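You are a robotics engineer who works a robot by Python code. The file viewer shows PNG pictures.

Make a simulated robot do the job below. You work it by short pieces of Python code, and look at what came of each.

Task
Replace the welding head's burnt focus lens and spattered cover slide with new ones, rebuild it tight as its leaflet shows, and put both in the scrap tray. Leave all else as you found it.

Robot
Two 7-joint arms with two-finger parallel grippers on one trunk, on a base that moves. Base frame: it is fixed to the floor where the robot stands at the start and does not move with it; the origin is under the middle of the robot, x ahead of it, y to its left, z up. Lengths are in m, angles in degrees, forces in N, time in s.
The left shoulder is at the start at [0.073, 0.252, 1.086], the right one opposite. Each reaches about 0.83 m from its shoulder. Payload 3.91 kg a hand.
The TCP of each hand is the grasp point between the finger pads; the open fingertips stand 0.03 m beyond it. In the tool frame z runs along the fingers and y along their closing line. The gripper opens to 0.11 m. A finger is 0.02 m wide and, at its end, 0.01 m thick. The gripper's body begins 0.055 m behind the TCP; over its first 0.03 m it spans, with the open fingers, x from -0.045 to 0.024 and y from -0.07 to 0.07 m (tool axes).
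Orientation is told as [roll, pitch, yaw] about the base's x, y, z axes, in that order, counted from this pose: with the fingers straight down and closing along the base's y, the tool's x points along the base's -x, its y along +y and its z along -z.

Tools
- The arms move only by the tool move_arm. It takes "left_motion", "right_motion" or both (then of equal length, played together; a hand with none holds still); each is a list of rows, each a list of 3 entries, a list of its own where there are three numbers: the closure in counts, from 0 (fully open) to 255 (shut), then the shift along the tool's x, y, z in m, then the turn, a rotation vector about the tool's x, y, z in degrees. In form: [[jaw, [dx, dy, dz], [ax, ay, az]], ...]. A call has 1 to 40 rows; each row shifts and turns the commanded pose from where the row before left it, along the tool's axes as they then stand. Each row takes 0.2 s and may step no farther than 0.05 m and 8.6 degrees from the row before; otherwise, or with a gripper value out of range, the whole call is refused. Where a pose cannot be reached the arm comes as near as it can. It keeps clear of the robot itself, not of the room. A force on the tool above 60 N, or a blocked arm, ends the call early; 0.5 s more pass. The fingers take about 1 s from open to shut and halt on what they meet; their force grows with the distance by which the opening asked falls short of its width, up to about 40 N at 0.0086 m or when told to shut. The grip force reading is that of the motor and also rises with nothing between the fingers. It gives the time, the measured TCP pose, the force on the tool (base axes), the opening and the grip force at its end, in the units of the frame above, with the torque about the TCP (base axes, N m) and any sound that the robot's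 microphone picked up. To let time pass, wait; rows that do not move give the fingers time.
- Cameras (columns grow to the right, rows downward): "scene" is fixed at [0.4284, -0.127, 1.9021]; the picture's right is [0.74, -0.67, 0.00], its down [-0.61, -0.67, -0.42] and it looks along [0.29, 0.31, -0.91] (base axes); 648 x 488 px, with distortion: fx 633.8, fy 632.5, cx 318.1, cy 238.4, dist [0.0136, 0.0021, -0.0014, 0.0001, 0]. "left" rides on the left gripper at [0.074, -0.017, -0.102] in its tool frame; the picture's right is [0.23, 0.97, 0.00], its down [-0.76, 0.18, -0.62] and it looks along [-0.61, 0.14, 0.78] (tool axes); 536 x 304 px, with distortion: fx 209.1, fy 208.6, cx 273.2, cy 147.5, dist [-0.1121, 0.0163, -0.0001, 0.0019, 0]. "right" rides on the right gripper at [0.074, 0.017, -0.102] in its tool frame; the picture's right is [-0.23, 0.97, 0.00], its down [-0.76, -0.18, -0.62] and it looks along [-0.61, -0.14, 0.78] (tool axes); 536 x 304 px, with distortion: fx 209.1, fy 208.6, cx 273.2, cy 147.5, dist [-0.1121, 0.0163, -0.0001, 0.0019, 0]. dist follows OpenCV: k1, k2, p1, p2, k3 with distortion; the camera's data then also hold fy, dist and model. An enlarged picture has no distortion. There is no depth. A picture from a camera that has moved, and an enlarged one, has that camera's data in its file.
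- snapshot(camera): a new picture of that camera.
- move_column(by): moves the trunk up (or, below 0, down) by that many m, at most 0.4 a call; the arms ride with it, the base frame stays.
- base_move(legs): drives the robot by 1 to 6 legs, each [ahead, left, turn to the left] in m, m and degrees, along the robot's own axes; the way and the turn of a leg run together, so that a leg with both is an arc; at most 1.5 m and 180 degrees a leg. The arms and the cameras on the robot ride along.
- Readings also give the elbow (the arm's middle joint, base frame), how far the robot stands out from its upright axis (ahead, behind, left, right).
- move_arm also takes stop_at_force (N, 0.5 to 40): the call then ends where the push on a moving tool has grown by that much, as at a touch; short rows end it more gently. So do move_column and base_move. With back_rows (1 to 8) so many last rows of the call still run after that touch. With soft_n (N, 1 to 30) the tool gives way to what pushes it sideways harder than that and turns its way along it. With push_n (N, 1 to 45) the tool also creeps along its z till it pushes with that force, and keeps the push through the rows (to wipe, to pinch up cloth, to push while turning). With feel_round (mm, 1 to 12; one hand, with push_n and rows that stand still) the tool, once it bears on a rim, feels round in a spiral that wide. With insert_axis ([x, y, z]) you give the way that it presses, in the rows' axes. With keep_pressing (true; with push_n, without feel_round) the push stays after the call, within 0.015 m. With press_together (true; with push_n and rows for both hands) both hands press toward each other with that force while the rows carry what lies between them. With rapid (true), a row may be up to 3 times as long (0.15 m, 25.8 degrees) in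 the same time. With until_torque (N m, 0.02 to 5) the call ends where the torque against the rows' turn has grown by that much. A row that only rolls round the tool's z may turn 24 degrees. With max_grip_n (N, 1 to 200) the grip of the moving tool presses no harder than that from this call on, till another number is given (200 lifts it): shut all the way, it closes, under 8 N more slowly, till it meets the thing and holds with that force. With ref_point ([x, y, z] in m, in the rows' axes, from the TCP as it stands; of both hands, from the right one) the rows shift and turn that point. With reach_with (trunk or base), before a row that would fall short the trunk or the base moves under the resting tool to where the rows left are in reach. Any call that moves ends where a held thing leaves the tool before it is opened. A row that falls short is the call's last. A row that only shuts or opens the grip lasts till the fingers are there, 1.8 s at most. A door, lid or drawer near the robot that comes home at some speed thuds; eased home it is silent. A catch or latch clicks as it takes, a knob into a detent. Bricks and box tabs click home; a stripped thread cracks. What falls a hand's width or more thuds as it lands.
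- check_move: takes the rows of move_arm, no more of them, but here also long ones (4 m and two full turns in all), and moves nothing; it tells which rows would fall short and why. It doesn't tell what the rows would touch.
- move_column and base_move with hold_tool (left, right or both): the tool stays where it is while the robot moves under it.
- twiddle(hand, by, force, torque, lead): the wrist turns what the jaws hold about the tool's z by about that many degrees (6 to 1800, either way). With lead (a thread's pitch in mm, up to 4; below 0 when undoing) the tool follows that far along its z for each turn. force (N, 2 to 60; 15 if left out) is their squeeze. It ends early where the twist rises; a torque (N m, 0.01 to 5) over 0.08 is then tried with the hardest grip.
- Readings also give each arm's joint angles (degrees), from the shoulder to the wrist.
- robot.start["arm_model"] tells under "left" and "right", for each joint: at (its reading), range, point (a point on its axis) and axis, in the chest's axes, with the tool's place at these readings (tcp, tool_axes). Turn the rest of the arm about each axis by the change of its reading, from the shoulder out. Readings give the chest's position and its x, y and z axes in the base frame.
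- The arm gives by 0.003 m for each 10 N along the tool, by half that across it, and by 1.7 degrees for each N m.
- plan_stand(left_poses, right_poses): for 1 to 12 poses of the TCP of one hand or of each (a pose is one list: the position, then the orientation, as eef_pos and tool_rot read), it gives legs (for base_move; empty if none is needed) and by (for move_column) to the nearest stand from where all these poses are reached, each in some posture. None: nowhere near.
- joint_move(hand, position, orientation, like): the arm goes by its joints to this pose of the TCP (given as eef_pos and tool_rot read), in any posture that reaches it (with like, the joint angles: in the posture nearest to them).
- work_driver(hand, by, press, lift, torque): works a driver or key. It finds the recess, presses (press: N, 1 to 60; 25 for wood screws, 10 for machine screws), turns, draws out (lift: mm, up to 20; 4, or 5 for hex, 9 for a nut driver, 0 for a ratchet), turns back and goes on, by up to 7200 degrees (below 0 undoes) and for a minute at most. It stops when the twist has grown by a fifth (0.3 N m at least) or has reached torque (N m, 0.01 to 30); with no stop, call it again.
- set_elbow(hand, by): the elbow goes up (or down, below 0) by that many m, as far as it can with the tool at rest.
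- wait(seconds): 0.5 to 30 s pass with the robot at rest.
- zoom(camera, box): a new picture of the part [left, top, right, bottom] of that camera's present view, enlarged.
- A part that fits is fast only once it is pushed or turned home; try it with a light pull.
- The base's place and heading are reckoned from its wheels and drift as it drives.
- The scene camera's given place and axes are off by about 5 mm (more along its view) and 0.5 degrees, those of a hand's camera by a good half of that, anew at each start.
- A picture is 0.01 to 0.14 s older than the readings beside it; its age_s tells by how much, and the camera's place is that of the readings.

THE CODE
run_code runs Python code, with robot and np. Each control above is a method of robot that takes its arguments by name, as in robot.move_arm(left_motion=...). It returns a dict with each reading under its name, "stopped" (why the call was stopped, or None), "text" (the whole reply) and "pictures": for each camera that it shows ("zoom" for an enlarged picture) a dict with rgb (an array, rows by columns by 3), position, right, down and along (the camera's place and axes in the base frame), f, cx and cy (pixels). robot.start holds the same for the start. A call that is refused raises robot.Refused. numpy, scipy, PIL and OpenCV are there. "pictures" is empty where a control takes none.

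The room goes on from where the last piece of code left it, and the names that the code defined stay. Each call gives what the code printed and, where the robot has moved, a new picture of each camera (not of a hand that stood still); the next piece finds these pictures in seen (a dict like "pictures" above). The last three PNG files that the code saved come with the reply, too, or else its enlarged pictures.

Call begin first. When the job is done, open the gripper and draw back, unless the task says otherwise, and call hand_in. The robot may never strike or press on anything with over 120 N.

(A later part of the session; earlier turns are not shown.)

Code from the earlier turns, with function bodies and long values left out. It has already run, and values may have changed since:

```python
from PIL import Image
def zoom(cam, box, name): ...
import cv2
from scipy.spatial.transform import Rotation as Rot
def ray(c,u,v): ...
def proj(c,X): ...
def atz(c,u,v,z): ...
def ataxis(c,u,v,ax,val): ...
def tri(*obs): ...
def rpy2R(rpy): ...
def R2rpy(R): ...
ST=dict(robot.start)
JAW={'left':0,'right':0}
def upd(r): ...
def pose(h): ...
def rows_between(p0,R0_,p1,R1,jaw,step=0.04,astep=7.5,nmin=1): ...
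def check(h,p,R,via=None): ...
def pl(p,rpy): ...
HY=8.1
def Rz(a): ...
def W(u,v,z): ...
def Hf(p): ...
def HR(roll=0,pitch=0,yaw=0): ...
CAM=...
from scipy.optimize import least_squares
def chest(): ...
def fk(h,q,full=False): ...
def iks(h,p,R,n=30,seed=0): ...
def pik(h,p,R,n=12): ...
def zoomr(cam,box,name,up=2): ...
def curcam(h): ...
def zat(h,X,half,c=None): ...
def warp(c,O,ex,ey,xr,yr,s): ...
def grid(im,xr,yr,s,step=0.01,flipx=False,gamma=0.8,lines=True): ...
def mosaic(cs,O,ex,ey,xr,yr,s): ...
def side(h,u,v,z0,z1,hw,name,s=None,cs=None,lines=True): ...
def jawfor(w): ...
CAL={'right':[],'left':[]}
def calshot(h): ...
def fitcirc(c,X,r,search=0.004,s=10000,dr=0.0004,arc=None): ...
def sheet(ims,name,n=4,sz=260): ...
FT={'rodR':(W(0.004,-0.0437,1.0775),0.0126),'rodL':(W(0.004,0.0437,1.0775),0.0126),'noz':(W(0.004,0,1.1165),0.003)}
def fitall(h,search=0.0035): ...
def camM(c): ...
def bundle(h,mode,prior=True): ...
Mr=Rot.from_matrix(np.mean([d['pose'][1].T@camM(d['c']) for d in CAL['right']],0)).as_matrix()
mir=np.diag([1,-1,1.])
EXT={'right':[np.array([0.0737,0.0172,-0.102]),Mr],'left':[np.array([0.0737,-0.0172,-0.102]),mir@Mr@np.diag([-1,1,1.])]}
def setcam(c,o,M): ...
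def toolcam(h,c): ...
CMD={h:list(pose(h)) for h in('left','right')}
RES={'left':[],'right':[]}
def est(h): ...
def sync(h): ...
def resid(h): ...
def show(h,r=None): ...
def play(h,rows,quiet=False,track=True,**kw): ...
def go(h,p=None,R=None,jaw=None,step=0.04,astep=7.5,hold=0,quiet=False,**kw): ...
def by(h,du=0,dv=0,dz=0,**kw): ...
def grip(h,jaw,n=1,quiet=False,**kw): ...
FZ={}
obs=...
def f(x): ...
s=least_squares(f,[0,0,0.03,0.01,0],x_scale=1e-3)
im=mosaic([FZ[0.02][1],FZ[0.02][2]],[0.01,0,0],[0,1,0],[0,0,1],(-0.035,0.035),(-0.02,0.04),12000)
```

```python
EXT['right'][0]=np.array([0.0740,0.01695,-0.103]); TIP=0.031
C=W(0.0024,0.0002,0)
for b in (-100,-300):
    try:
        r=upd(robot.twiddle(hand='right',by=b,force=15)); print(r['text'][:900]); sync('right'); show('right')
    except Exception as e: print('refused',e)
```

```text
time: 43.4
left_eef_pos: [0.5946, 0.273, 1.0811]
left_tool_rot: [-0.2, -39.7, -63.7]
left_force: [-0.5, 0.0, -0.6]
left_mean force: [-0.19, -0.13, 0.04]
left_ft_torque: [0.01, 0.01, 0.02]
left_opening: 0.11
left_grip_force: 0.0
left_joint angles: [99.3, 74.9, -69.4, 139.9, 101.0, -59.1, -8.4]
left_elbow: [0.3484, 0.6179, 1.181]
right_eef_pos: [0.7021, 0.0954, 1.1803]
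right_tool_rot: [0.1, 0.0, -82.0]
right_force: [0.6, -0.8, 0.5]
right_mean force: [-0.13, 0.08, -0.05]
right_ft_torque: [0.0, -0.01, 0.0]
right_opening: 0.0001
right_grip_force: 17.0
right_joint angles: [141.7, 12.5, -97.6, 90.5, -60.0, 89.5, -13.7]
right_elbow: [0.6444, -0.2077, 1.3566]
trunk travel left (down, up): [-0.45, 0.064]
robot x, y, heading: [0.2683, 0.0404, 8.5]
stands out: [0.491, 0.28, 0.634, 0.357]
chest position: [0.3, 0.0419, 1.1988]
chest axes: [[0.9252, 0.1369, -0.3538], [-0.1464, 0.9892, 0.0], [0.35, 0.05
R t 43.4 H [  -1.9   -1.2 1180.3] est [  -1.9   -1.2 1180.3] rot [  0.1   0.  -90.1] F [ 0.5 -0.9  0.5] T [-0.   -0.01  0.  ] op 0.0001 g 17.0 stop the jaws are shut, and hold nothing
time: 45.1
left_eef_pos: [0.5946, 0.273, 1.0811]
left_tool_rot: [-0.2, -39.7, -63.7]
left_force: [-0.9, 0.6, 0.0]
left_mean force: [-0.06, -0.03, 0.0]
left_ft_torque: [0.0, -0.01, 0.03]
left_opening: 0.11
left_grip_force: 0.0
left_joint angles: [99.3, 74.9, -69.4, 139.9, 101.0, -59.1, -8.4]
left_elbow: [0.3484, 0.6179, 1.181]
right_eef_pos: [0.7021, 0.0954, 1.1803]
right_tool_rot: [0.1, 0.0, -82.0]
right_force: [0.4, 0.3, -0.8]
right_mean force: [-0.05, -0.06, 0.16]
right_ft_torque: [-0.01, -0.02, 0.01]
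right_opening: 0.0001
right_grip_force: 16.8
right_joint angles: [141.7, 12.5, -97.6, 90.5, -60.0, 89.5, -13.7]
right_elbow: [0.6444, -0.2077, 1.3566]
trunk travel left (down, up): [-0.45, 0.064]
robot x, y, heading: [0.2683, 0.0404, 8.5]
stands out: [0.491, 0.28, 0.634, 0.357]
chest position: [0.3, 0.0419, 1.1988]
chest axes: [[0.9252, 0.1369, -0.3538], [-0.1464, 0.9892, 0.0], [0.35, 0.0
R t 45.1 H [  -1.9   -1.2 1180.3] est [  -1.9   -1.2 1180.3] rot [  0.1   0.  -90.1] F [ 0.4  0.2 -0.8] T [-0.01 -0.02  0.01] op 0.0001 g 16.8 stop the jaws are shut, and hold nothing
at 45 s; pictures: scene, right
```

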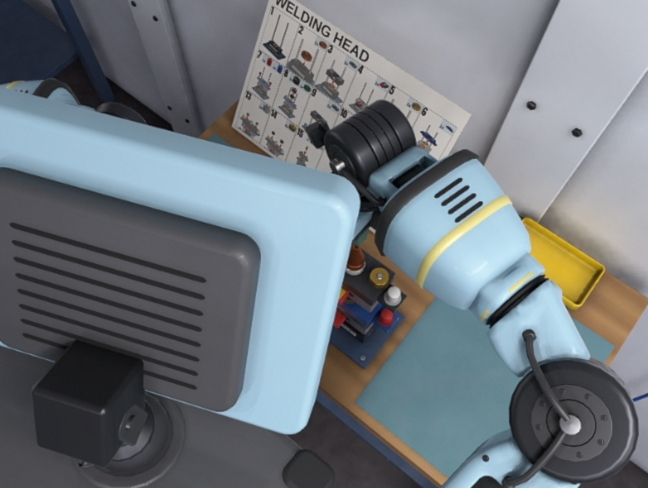

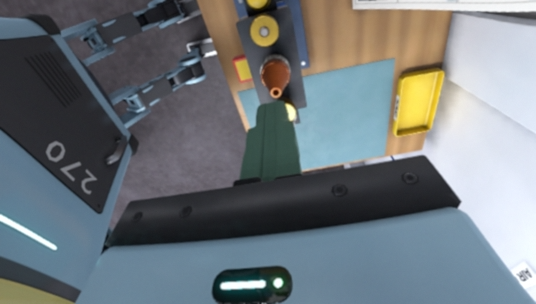

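```python
grip('right',jawfor(0.040),quiet=True)
RV=0.0437
for p in [W(0,0.02,1.17),W(0,RV,1.16),W(0,RV,1.145),W(0,RV,1.13),W(0,RV,1.118)]:
    go('right',p,HR(0,0,-90))
def wcam(h,c):
    p,R=est(h); return setcam(c,p+R@EXT[h][0],R@EXT[h][1])
def wz(h,X,half=0.001):
    c=wcam(h,curcam(h)); return wcam(h,zat(h,X,half,c))
def meas(h,X,r,name=None,half=None,**kw):
    z=wz(h,X,half or r*1.5); Xf,rr,o=fitcirc(z,X,r,**kw)
    if name: Image.fromarray(cv2.resize(o,(500,500))).save(name)
    print('circle at H',np.round(Hf(Xf)*1000,2),'r',round(rr*1000,2),'rel. TCP',np.round((Hf(Xf)-Hf(est(h)[0]))*1000,2))
    return Xf,rr,z
meas('right',W(0,RV,1.0775),0.0127,'a.png',search=0.003)
_=side('left',0,RV,1.04,1.10,0.04,'b.png')
```

```text
R t 46.6 H [  -0.    22.2 1170.2] est [  -0.    21.1 1170.1] rot [  0.1  -0.1 -90.1] F [-0.2 -0.3  0.6] T [-0.02  0.01 -0.03] op 0.0401 g 0.1 stop None
R t 47.2 H [  -0.4   44.9 1160.6] est [  -0.2   44.1 1160.2] rot [  0.1  -0.1 -90.1] F [0.  0.1 0. ] T [ 0.02  0.04 -0.02] op 0.0401 g 0.0 stop None
R t 47.8 H [  -0.5   43.2 1144.1] est [  -0.1   43.6 1144.8] rot [  0.1   0.  -90.1] F [-0.1  0.3  0.4] T [0.03 0.01 0.02] op 0.0401 g 0.0 stop None
R t 48.5 H [   0.1   42.4 1129.7] est [   0.    43.5 1129.9] rot [  0.1  -0.1 -90.1] F [-0.8  0.9  0.3] T [0.01 0.01 0.02] op 0.0401 g 0.1 stop None
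R t 49.0 H [   0.4   43.  1118.2] est [   0.    43.6 1118. ] rot [  0.1  -0.1 -90.1] F [-1.  -0.8  0.7] T [ 0.01  0.01 -0.01] op 0.0401 g 0.1 stop None
circle at H [   0.35   45.25 1077.5 ] r 12.65 rel. TCP [  0.3    1.64 -40.53]
b.png cam(H) [-0.1373  0.2994  1.1124] ex(H) [-0.881  -0.4732  0.    ] px/mm 12.5
at 49 s; pictures: scene, right, a.png, b.png
```

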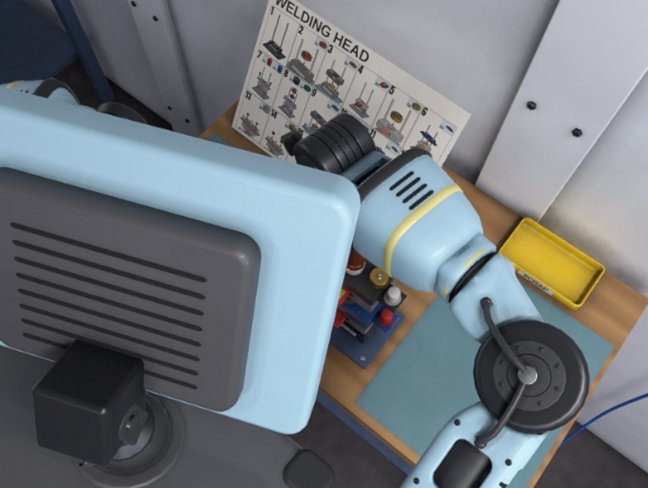

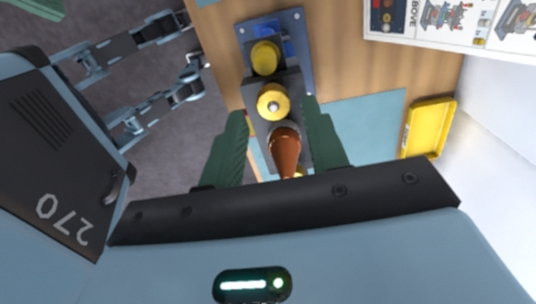

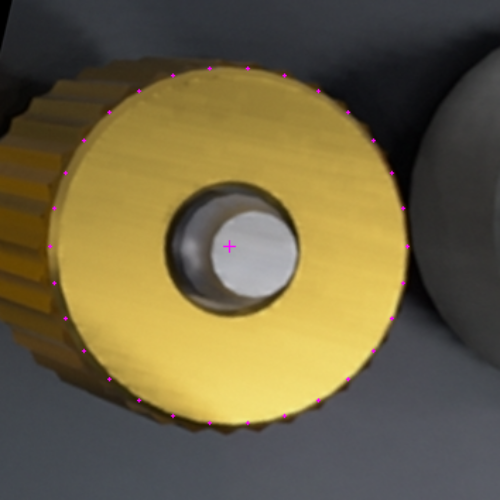

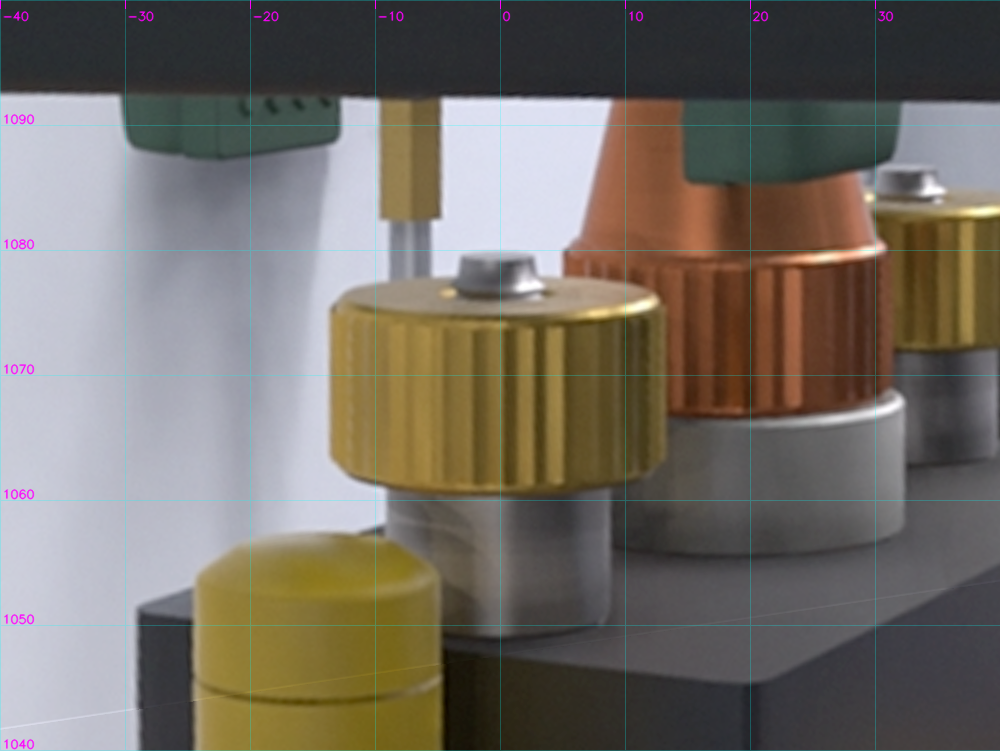

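```python
grip('right',jawfor(0.035),quiet=True)
NL=W(0.0003,0.0445,1.0958)
go('right',NL,HR(0,0,-90),step=0.006,stop_at_force=6)
def mf(h,t=0.8):
    r=upd(robot.wait(seconds=t)); f=Rz(HY).T@np.array(r.get(h+'_mean force',r[h+'_force'])); return f
f0=mf('right'); print('free',f0)
grip('right',255,max_grip_n=15); print('closed',mf('right')-f0)
_=side('left',0,RV,1.04,1.10,0.04,'b.png')
```

```text
R t 50.8 H [   0.8   43.4 1096.2] est [   0.3   44.4 1095.9] rot [ -0.1   0.4 -89.6] F [-0.   0.4  0.5] T [-0.02  0.02 -0.02] op 0.035 g 0.1 stop None
free [-0.1373  0.2418 -0.02  ]
R t 52.9 H [   0.4   43.4 1096. ] est [   0.3   44.4 1095.9] rot [ -0.3   0.3 -89.7] F [-0.1  0.1  0.2] T [ 0.   -0.04  0.01] op 0.0265 g 11.2 stop None
closed [ 0.3098 -0.0946 -0.24  ]
b.png cam(H) [-0.1374  0.2994  1.1125] ex(H) [-0.8808 -0.4734  0.    ] px/mm 12.5
at 54 s; pictures: scene, right, b.png
```

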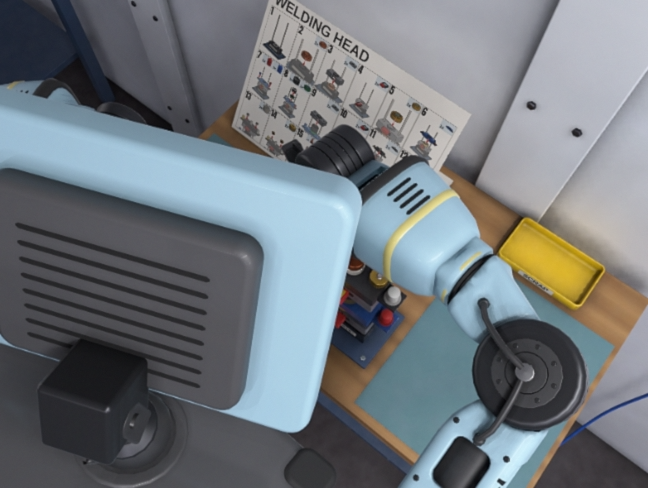

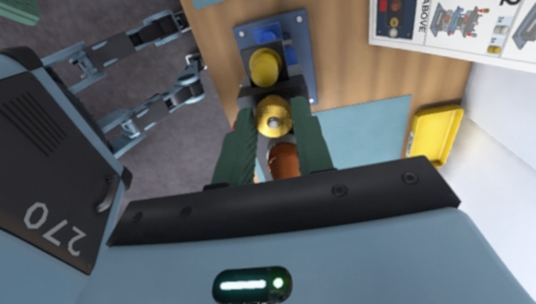

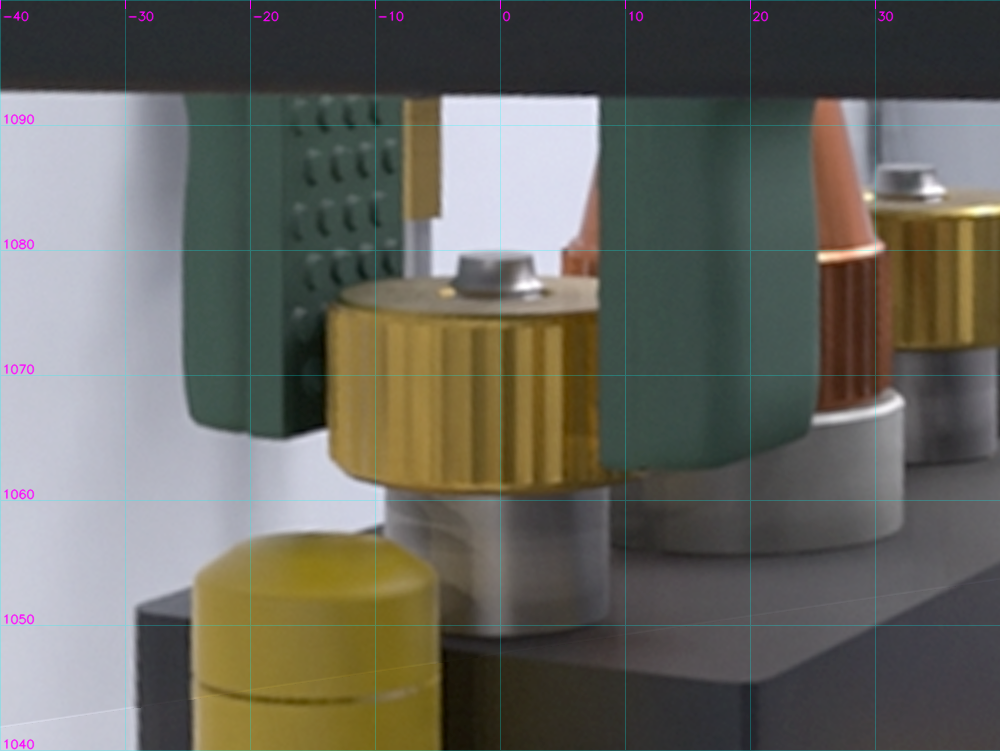

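```python
OPN=jawfor(0.034)
def roll(h,deg,dz=0,n=None,jaw=None):
    n=n or int(np.ceil(abs(deg)/20)); j=JAW[h] if jaw is None else jaw
    return [[int(j),[0,0,-dz/n],[0,0,-deg/n]] for i in range(n)]   # deg>0: anticlockwise from above; dz>0: up
grip('right',OPN,quiet=True)
play('right',roll('right',40)); f0=mf('right')
grip('right',255,max_grip_n=15); print('closed',mf('right')-f0)
grip('right',OPN,quiet=True)
play('right',roll('right',-80)); f0=mf('right')
grip('right',255,max_grip_n=15); print('closed',mf('right')-f0)
_=side('left',0,RV,1.04,1.10,0.04,'b.png')
z=wz('right',W(0,RV-0.01,1.075),0.03); Image.fromarray(z['rgb']).save('a.png')
```

```text
R t 55.1 H [   0.4   43.8 1096.6] est [   0.3   44.3 1096. ] rot [ -0.1   0.3 -49.7] F [ 0.7 -0.1  0.6] T [ 0.02 -0.03  0.02] op 0.0344 g 0.0 stop None
R t 57.2 H [  -0.4   44.7 1095.4] est [   0.3   44.3 1096. ] rot [ -0.2   0.3 -50. ] F [-0.6 -0.6  0.4] T [ 0.03 -0.    0.01] op 0.026 g 11.9 stop None
closed [ 0.1514 -0.2135  0.32  ]
R t 59.9 H [  -0.1   44.6 1095.5] est [   0.3   44.4 1095.9] rot [  -0.4   -0.  -130.2] F [ 0.1  0.5 -0.4] T [-0.01  0.    0.  ] op 0.0341 g 0.0 stop None
R t 62.2 H [  -0.1   44.5 1095.1] est [   0.3   44.4 1095.9] rot [  -0.4    0.  -129.9] F [0.7 0.6 0.3] T [-0.03  0.01 -0.02] op 0.0259 g 11.8 stop None
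closed [ 0.2236 -0.2035 -0.04  ]
b.png cam(H) [-0.1374  0.2993  1.1125] ex(H) [-0.8808 -0.4736  0.    ] px/mm 12.5
at 63 s; pictures: scene, right, b.png, a.png
```

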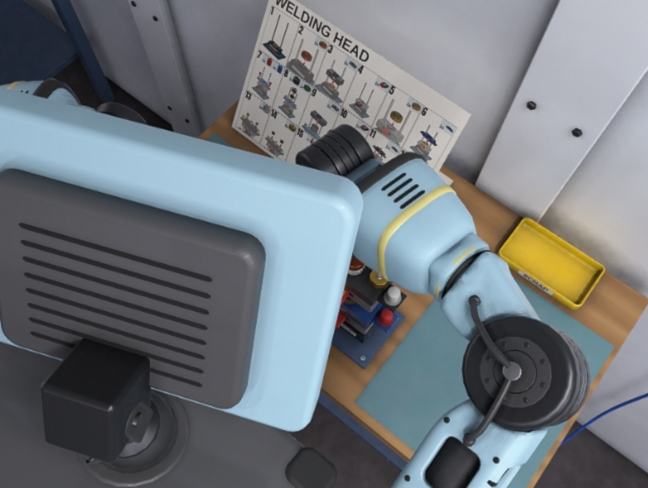

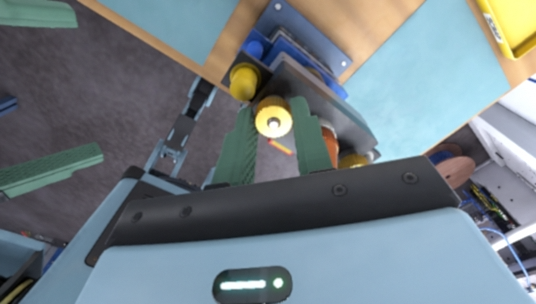

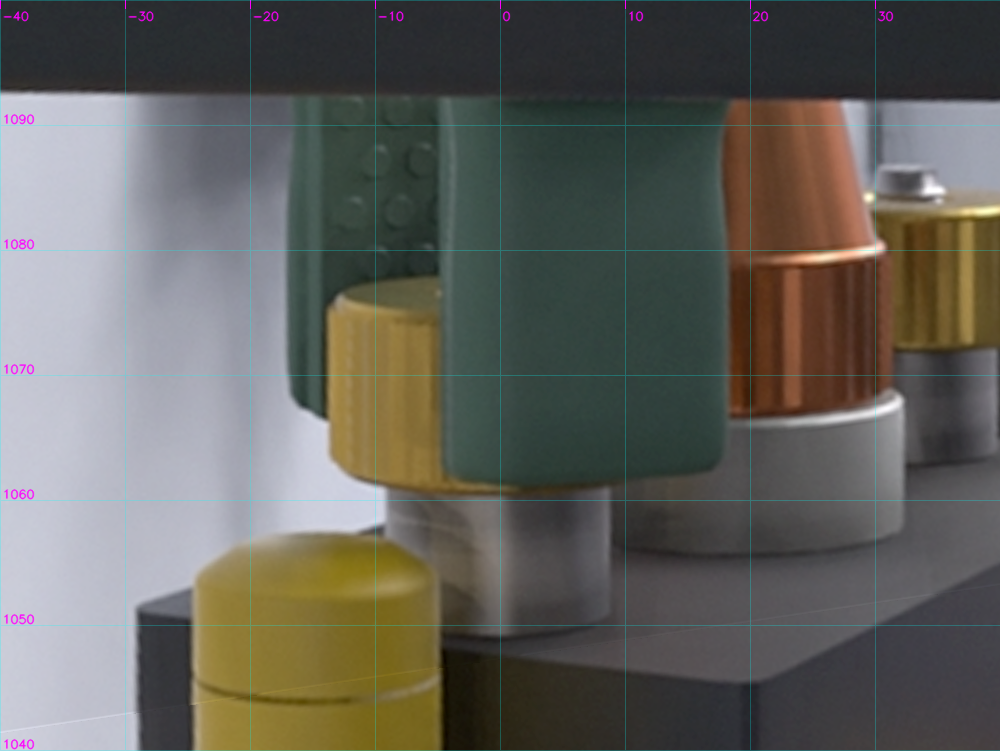

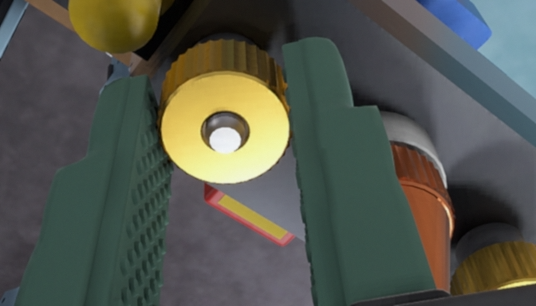

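```python
grip('right',255,max_grip_n=40)
for d in (2,2,2,4,5,5,10,10,20,20):
    play('right',roll('right',d),track=False)
_=side('left',0,RV,1.04,1.10,0.04,'b.png')
```

```text
R t 63.4 H [  -0.1   44.5 1095.1] est [   0.3   44.4 1095.9] rot [  -0.4    0.  -129.9] F [-0.4 -0.5 -0.5] T [ 0.02 -0.01  0.  ] op 0.0255 g 39.6 stop None
R t 63.9 H [   0.    44.6 1095.1] est [   0.3   44.4 1095.9] rot [  -0.3   -0.  -128.9] F [-0.6  0.3 -0.2] T [-0.04  0.02 -0.52] op 0.0255 g 38.7 stop None
R t 64.4 H [   0.    44.6 1095.1] est [   0.3   44.4 1095.9] rot [  -0.2   -0.2 -126.9] F [-0.3 -0.7  0. ] T [-0.02  0.02 -0.52] op 0.0255 g 39.9 stop None
R t 64.9 H [   0.    44.6 1095.1] est [   0.3   44.4 1095.9] rot [  -0.2   -0.2 -124.9] F [-0.3 -0.3 -0.4] T [-0.02  0.   -0.53] op 0.0255 g 40.0 stop None
R t 65.4 H [   0.1   44.9 1095.1] est [   0.3   44.4 1095.9] rot [  -0.2   -0.3 -120.7] F [-0.1  0.5 -1.4] T [-0.07 -0.   -0.46] op 0.0253 g 39.9 stop None
R t 66.0 H [   0.1   45.  1095.2] est [   0.3   44.4 1095.9] rot [  -0.2   -0.4 -115.8] F [-0.   0.6 -0.4] T [-0.03  0.01 -0.4 ] op 0.0259 g 40.4 stop None
R t 66.5 H [  -0.    45.  1095.2] est [   0.3   44.4 1095.9] rot [  -0.1   -0.4 -110.5] F [-0.2 -0.4  0.1] T [ 0.02 -0.03 -0.31] op 0.0259 g 39.4 stop None
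R t 67.1 H [  -0.1   44.9 1095.3] est [   0.3   44.4 1095.9] rot [  -0.3   -0.3 -100.1] F [ 0.8  1.2 -0.3] T [-0.02 -0.05 -0.12] op 0.0256 g 39.4 stop None
R t 67.7 H [  -0.2   45.  1095.3] est [   0.3   44.4 1095.9] rot [ -0.2  -0.2 -90.6] F [-0.4  0.1 -0.1] T [-0.   -0.01 -0.42] op 0.0256 g 39.1 stop None
R t 68.2 H [  -0.4   45.  1095.4] est [   0.3   44.4 1095.9] rot [ -0.3   0.  -70. ] F [-0.4  0.3 -0.9] T [ 0.01 -0.   -0.06] op 0.0256 g 39.2 stop None
R t 68.9 H [  -0.5   44.9 1095.4] est [   0.3   44.4 1095.9] rot [ -0.2   0.  -49.8] F [-2.3 -2.   0.1] T [ 0.02  0.05 -0.2 ] op 0.0256 g 39.1 stop None
b.png cam(H) [-0.1378  0.2992  1.1126] ex(H) [-0.8802 -0.4747  0.    ] px/mm 12.5
at 69 s; pictures: scene, right, b.png
```

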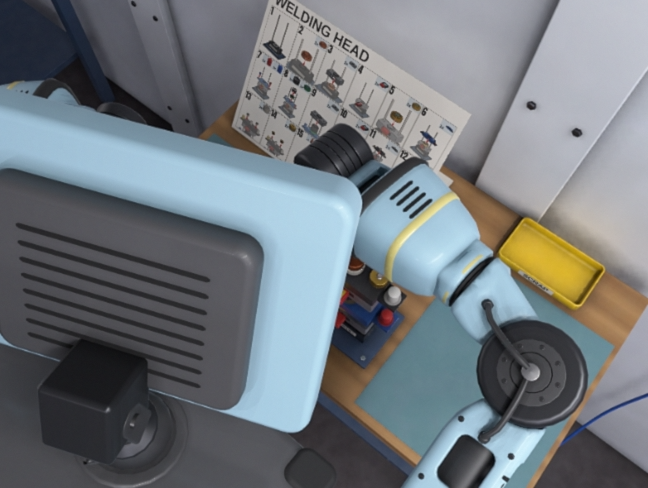

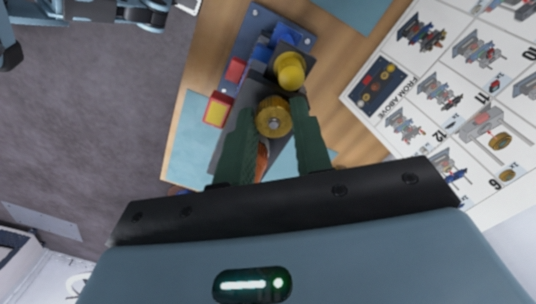

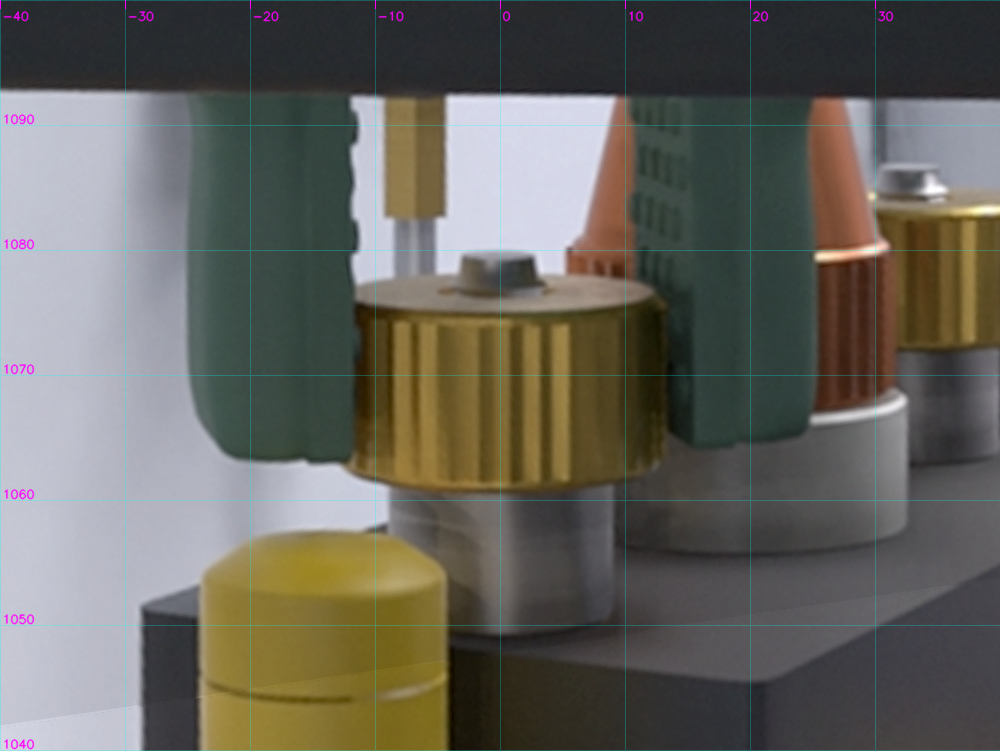

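```python
grip('right',OPN,quiet=True)
play('right',roll('right',-40))
go('right',W(0,RV,1.118),HR(0,0,-90))
Xf,rr,z=meas('right',W(0,RV,1.0765),0.0127,'a.png',search=0.003)
```

```text
R t 70.4 H [   1.5   44.7 1094.8] est [   0.4   44.3 1095.8] rot [ -0.3   0.2 -89.8] F [-0.1 -0.6 -0.5] T [0.01 0.03 0.01] op 0.0343 g 0.1 stop None
R t 71.1 H [   0.7   44.2 1118.3] est [   0.2   43.6 1118. ] rot [ -0.3   0.2 -89.8] F [-0.7 -0.3 -0.3] T [ 0.02  0.01 -0.01] op 0.0343 g 0.0 stop None
circle at H [   0.4    44.67 1076.5 ] r 12.7 rel. TCP [  0.24   1.11 -41.45]
at 71 s; pictures: scene, right, a.png
```

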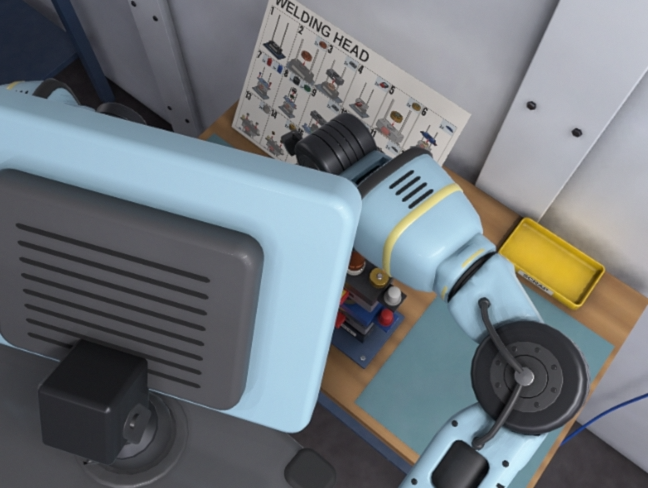

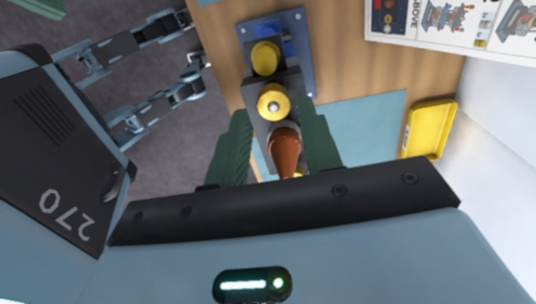

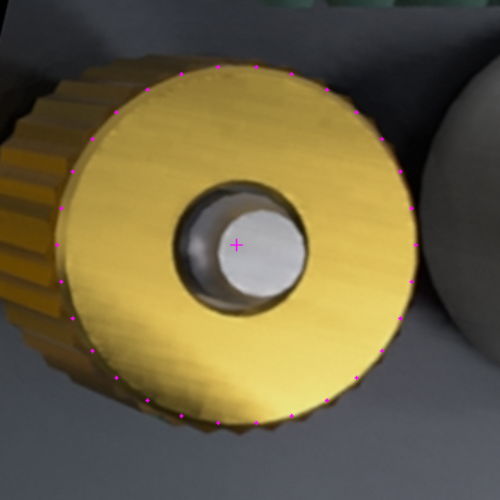

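```python
NL=W(0.0003,0.0446,1.093)
go('right',NL,HR(0,0,-105),step=0.006,stop_at_force=6)
grip('right',255,max_grip_n=200)
grip('right',255,3)
for d in (1,1,1,1,2,2,2,2,2,2):
    play('right',roll('right',d),track=False)
_=side('left',0,RV,1.04,1.10,0.04,'b.png')
```

```text
R t 72.6 H [   0.4   44.9 1091.8] est [   0.4   44.6 1092.9] rot [   0.    -0.3 -105. ] F [-0.9 -0.2  0.3] T [ 0.03 -0.02 -0.01] op 0.0343 g 0.1 stop None
R t 73.2 H [   0.3   44.5 1092.2] est [   0.4   44.6 1092.9] rot [  -0.2   -0.3 -105.3] F [ 0.1  1.  -0.2] T [0.   0.02 0.01] op 0.0258 g 39.7 stop None
R t 73.9 H [   0.3   44.5 1092.2] est [   0.4   44.6 1092.9] rot [  -0.1   -0.3 -105.3] F [-0.6 -0.2  0.2] T [ 0.05  0.01 -0.04] op 0.0258 g 39.9 stop None
R t 74.4 H [   0.3   44.5 1092.2] est [   0.4   44.6 1092.9] rot [   0.1   -0.3 -104.5] F [-0.1 -0.5  0.9] T [-0.02  0.06 -0.16] op 0.0258 g 40.2 stop None
R t 74.8 H [   0.3   44.5 1092.2] est [   0.4   44.6 1092.9] rot [  -0.1   -0.3 -103.2] F [-0.2  0.  -0.1] T [-0.    0.05 -0.14] op 0.0258 g 40.2 stop None
R t 75.2 H [   0.3   44.5 1092.2] est [   0.4   44.6 1092.9] rot [  -0.1   -0.2 -102.4] F [ 0.2 -0.1  0.8] T [-0.01 -0.02 -0.17] op 0.0258 g 40.0 stop None
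R t 75.7 H [   0.3   44.5 1092.2] est [   0.4   44.6 1092.9] rot [  -0.1   -0.3 -101.1] F [-0.3 -0.5 -0.1] T [-0.01  0.04 -0.12] op 0.0258 g 40.0 stop None
R t 76.1 H [   0.2   44.5 1092.2] est [   0.4   44.6 1092.9] rot [ -0.1  -0.3 -99.4] F [-0.   1.3  0.2] T [ 0.    0.01 -0.17] op 0.0258 g 39.7 stop None
R t 76.5 H [   0.2   44.5 1092.2] est [   0.4   44.6 1092.9] rot [ -0.2  -0.3 -97.3] F [-1.  -0.3 -1. ] T [-0.03  0.01 -0.13] op 0.0258 g 40.1 stop None
R t 76.9 H [   0.2   44.5 1092.2] est [   0.4   44.6 1092.9] rot [ -0.1  -0.4 -95.5] F [ 0.4 -0.2 -0.2] T [-0.02  0.   -0.12] op 0.0258 g 40.5 stop None
R t 77.4 H [   0.2   44.5 1092.3] est [   0.4   44.6 1092.9] rot [ -0.1  -0.3 -93.6] F [-0.9  0.5 -0.5] T [-0.01  0.02 -0.14] op 0.0258 g 40.1 stop None
R t 77.8 H [   0.2   44.5 1092.3] est [   0.4   44.6 1092.9] rot [ -0.1  -0.3 -91.5] F [-0.4  0.5 -0.8] T [ 0.02  0.04 -0.13] op 0.0258 g 40.0 stop None
R t 78.3 H [   0.2   44.5 1092.3] est [   0.4   44.6 1092.9] rot [ -0.1  -0.3 -89.5] F [-1.  -0.2  0.8] T [-0.   -0.01 -0.13] op 0.0258 g 40.0 stop None
b.png cam(H) [-0.1374  0.2994  1.1125] ex(H) [-0.8808 -0.4734  0.    ] px/mm 12.5
at 78 s; pictures: scene, right, b.png
```

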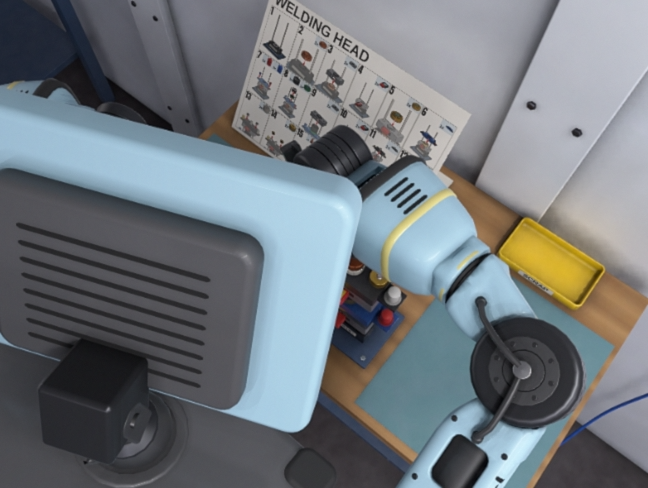

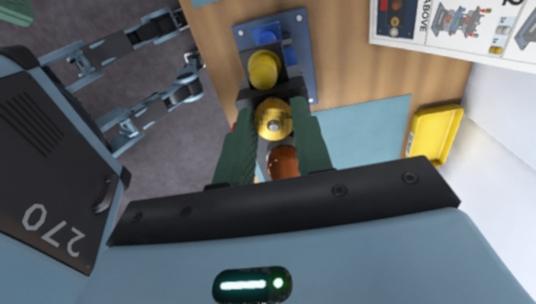

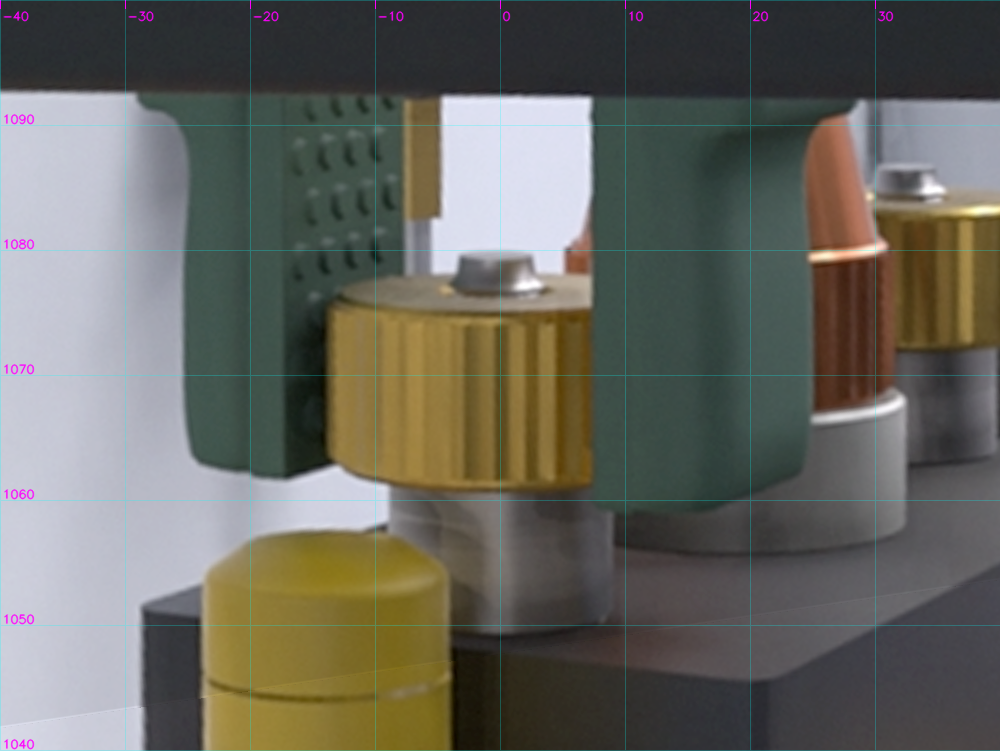

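```python
for d in (10,10,5):
    play('right',roll('right',d),track=False)
grip('right',OPN,quiet=True)
by('right',dz=0.0025,quiet=True)
play('right',roll('right',-65))
grip('right',255)
for d in (10,10,20,20,20):
    play('right',roll('right',d),track=False)
grip('right',OPN,quiet=True)
play('right',roll('right',-40))
_=side('left',0,RV,1.04,1.10,0.04,'b.png')
Xf,rr,z=meas('right',W(0,RV,1.0765),0.0127,'a.png',search=0.003)
```

```text
R t 78.9 H [   0.    44.5 1092.3] est [   0.4   44.6 1092.9] rot [ -0.   -0.3 -79. ] F [-0.6  0.1  0.8] T [ 0.01  0.04 -0.13] op 0.0258 g 40.1 stop None
R t 79.4 H [   0.    44.5 1092.3] est [   0.4   44.6 1092.9] rot [ -0.1  -0.2 -69.2] F [-0.3  0.3  0.3] T [ 0.01 -0.   -0.09] op 0.0258 g 40.4 stop None
R t 79.9 H [  -0.1   44.4 1092.3] est [   0.4   44.6 1092.9] rot [ -0.   -0.2 -64.2] F [-0.3  0.   0. ] T [-0.02  0.01 -0.08] op 0.0258 g 39.7 stop None
R t 82.2 H [  -0.3   44.5 1095.4] est [   0.3   44.6 1095.4] rot [   0.    0. -129.] F [0.6 0.3 0.2] T [-0.03 -0.04 -0.02] op 0.0334 g 0.0 stop None
R t 82.7 H [   0.2   44.2 1095.3] est [   0.3   44.6 1095.4] rot [   0.     0.  -129.1] F [ 0.4 -1.8  0. ] T [-0.03 -0.01 -0.05] op 0.0257 g 39.9 stop None
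R t 83.3 H [  -0.    44.3 1095.4] est [   0.3   44.6 1095.4] rot [   0.1   -0.1 -119. ] F [0.8 0.3 0.9] T [ 0.   -0.05 -0.08] op 0.0256 g 39.9 stop None
R t 83.9 H [  -0.1   44.4 1095.4] est [   0.3   44.6 1095.4] rot [   0.1    0.  -109.1] F [ 0.5 -0.3  0.4] T [-0.02 -0.03 -0.07] op 0.0256 g 39.6 stop None
R t 84.5 H [  -0.5   44.5 1095.5] est [   0.3   44.6 1095.4] rot [  0.1   0.  -89.1] F [ 0.2 -0.5  0.9] T [ 0.    0.   -0.05] op 0.0256 g 40.1 stop None
R t 85.0 H [  -0.8   44.3 1095.5] est [   0.3   44.6 1095.4] rot [  0.    0.  -68.9] F [-0.3 -0.2  0.8] T [ 0.05  0.03 -0.03] op 0.0256 g 40.2 stop None
R t 85.6 H [   0.1   44.8 1095. ] est [   0.3   44.6 1095.4] rot [  0.1  -0.1 -48.9] F [-0.2 -0.4 -0.1] T [-0.04  0.01 -0.01] op 0.0256 g 40.0 stop None
R t 87.1 H [   0.2   44.1 1095.6] est [   0.2   44.6 1095.4] rot [ -0.1  -0.4 -89.1] F [-0.7  0.6 -1.4] T [0.   0.02 0.04] op 0.0343 g 0.0 stop None
b.png cam(H) [-0.1374  0.2992  1.1124] ex(H) [-0.8808 -0.4735  0.    ] px/mm 12.5
circle at H [   0.48   43.42 1076.5 ] r 12.55 rel. TCP [  0.23  -1.17 -18.86]
at 87 s; pictures: scene, right, b.png, a.png
```

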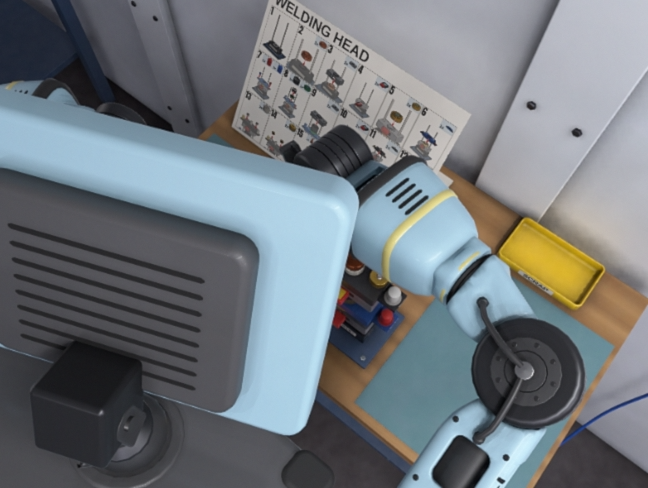

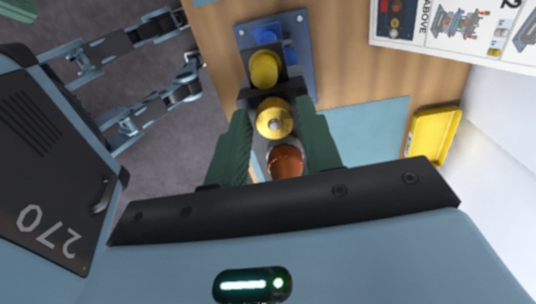

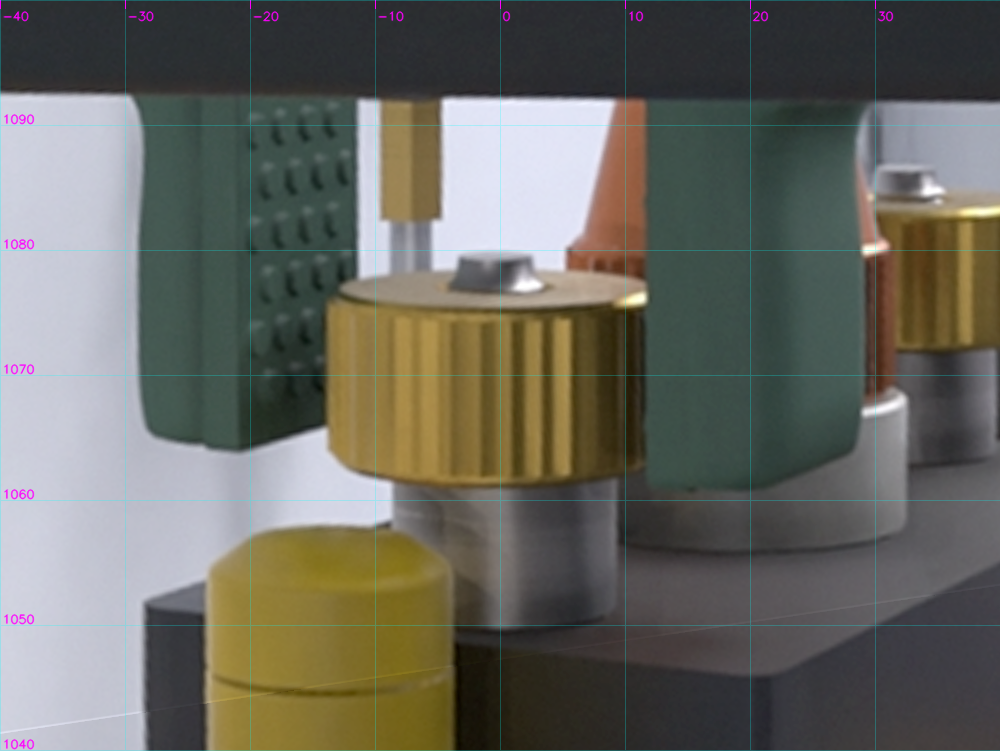

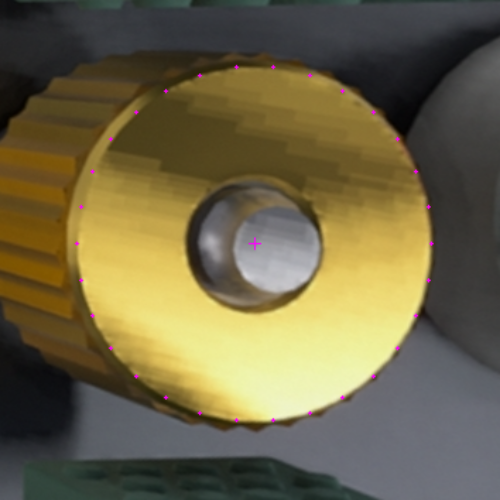

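```python
def still(h,n=1,jaw=None): return [[int(JAW[h] if jaw is None else jaw),[0,0,0],[0,0,0]]]*n
def Fh(r,h): return Rz(HY).T@np.array(r.get(h+'_mean force',r[h+'_force']))
def unstroke(h,pitch=0.00125,ang=80,pull=0.0012):
    dz=pitch*ang/360
    r=play(h,still(h,1,255)+roll(h,ang,dz,jaw=255)+still(h,3,255),quiet=True,track=False,max_grip_n=20)
    f1=Fh(r,h); t=r[h+'_ft_torque'][2]
    r=play(h,[[255,[0,0,-pull],[0,0,0]]]+still(h,3),quiet=True,track=False)
    f2=Fh(r,h)
    print('F',np.round(f1,1),'T',t,'pull F',np.round(f2,1),'op',r[h+'_opening'],'z',round(est(h)[0][2]*1000,1),r['stopped'])
    if f2[2]>-1.2 and f2[2]-f1[2]>-1.0: return True
    play(h,[[255,[0,0,pull],[0,0,0]]]+still(h,1,OPN)+roll(h,-ang,jaw=OPN),quiet=True)
    return False
play('right',roll('right',-41))
for i in range(6):
    if unstroke('right'): print('free?'); break
_=side('left',0,RV,1.04,1.10,0.04,'b.png')
```

```text
R t 88.1 H [   1.    45.9 1096.3] est [   0.4   44.8 1095.3] rot [  -0.2   -0.2 -129.9] F [-0.   0.7  0.1] T [ 0.01  0.02 -0.01] op 0.0343 g 0.1 stop None
F [-2.3  1.4  0.3] T 0.02 pull F [-2.1  1.7 -2.5] op 0.026 z 1096.8 None
F [-0.6  0.   0.2] T 0.02 pull F [-0.2 -0.1 -3. ] op 0.026 z 1097.2 None
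F [-1.9 -1.4  0.2] T -0.03 pull F [-2.7 -2.1 -2.6] op 0.0256 z 1097.5 None
F [-0.1 -0.5  0.5] T 0.01 pull F [-0.  -0.1 -2.3] op 0.0261 z 1097.7 None
F [-1.1 -0.2  0.1] T 0.03 pull F [-2.7 -1.4 -3.7] op 0.026 z 1098.1 None
F [-0.6 -0.3  0.3] T 0.04 pull F [-1.5 -2.3  0.2] op 0.0257 z 1098.7 None
free?
b.png cam(H) [-0.1377  0.299   1.1126] ex(H) [-0.8802 -0.4746  0.    ] px/mm 12.5
at 117 s; pictures: scene, right, b.png
```

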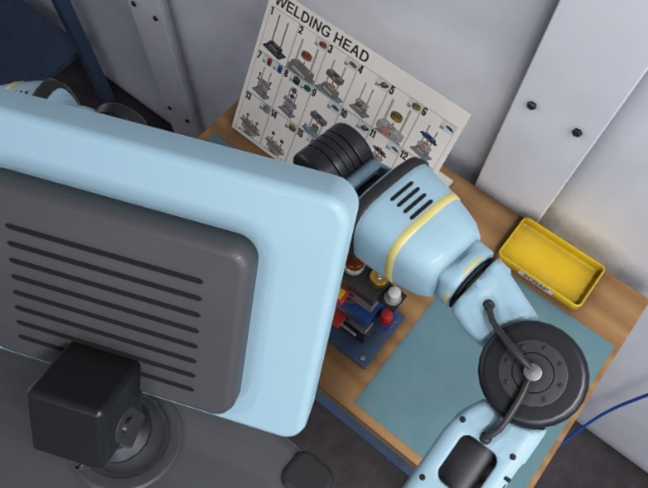

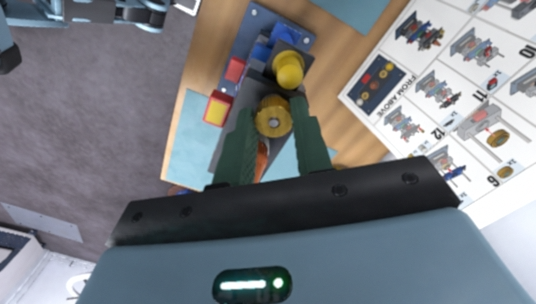

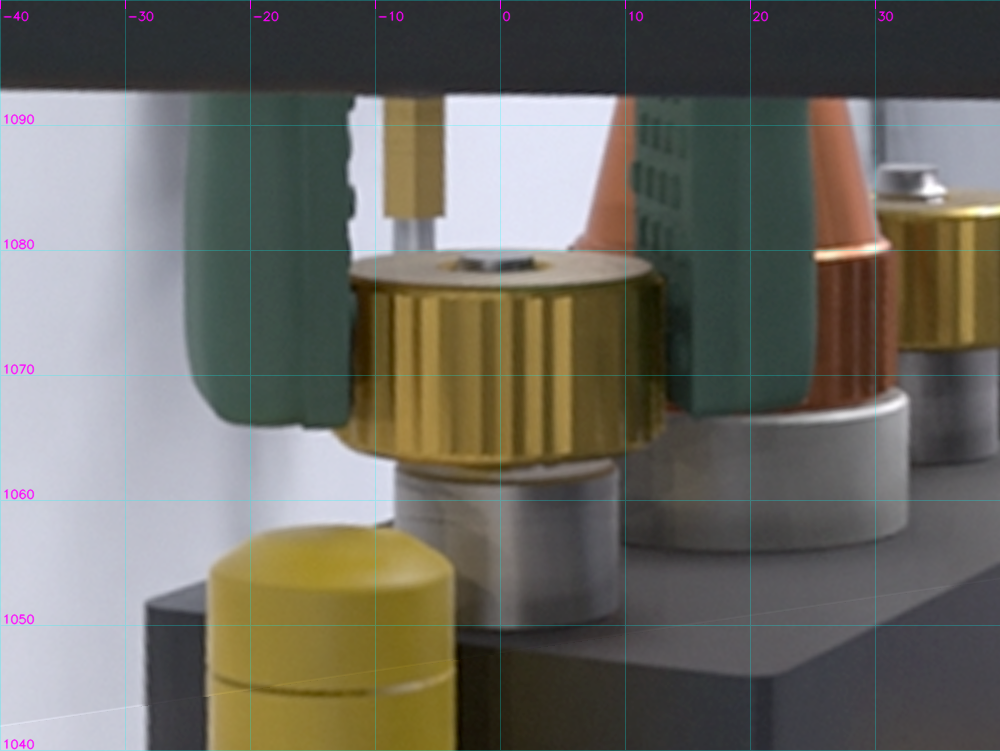

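```python
play('right',[[255,[0,0,-0.001],[0,0,0]]]*4+still('right',3),stop_at_force=5)
_=side('left',0,RV,1.04,1.10,0.04,'b.png')
```

```text
R t 118.3 H [  -0.1   44.4 1099.1] est [  -0.1   44.4 1099.1] rot [  0.1  -0.3 -50. ] F [ 0.2 -0.5  1. ] T [-0.01 -0.01  0.04] op 0.0257 g 19.3 stop stopped in row 4 (right hand): the force on the tool changed by as much as was asked; the commanded pose now lies on the row's line, as far along as the tool got
b.png cam(H) [-0.1374  0.2993  1.1125] ex(H) [-0.8808 -0.4736  0.    ] px/mm 12.5
at 118 s; pictures: scene, b.png
```

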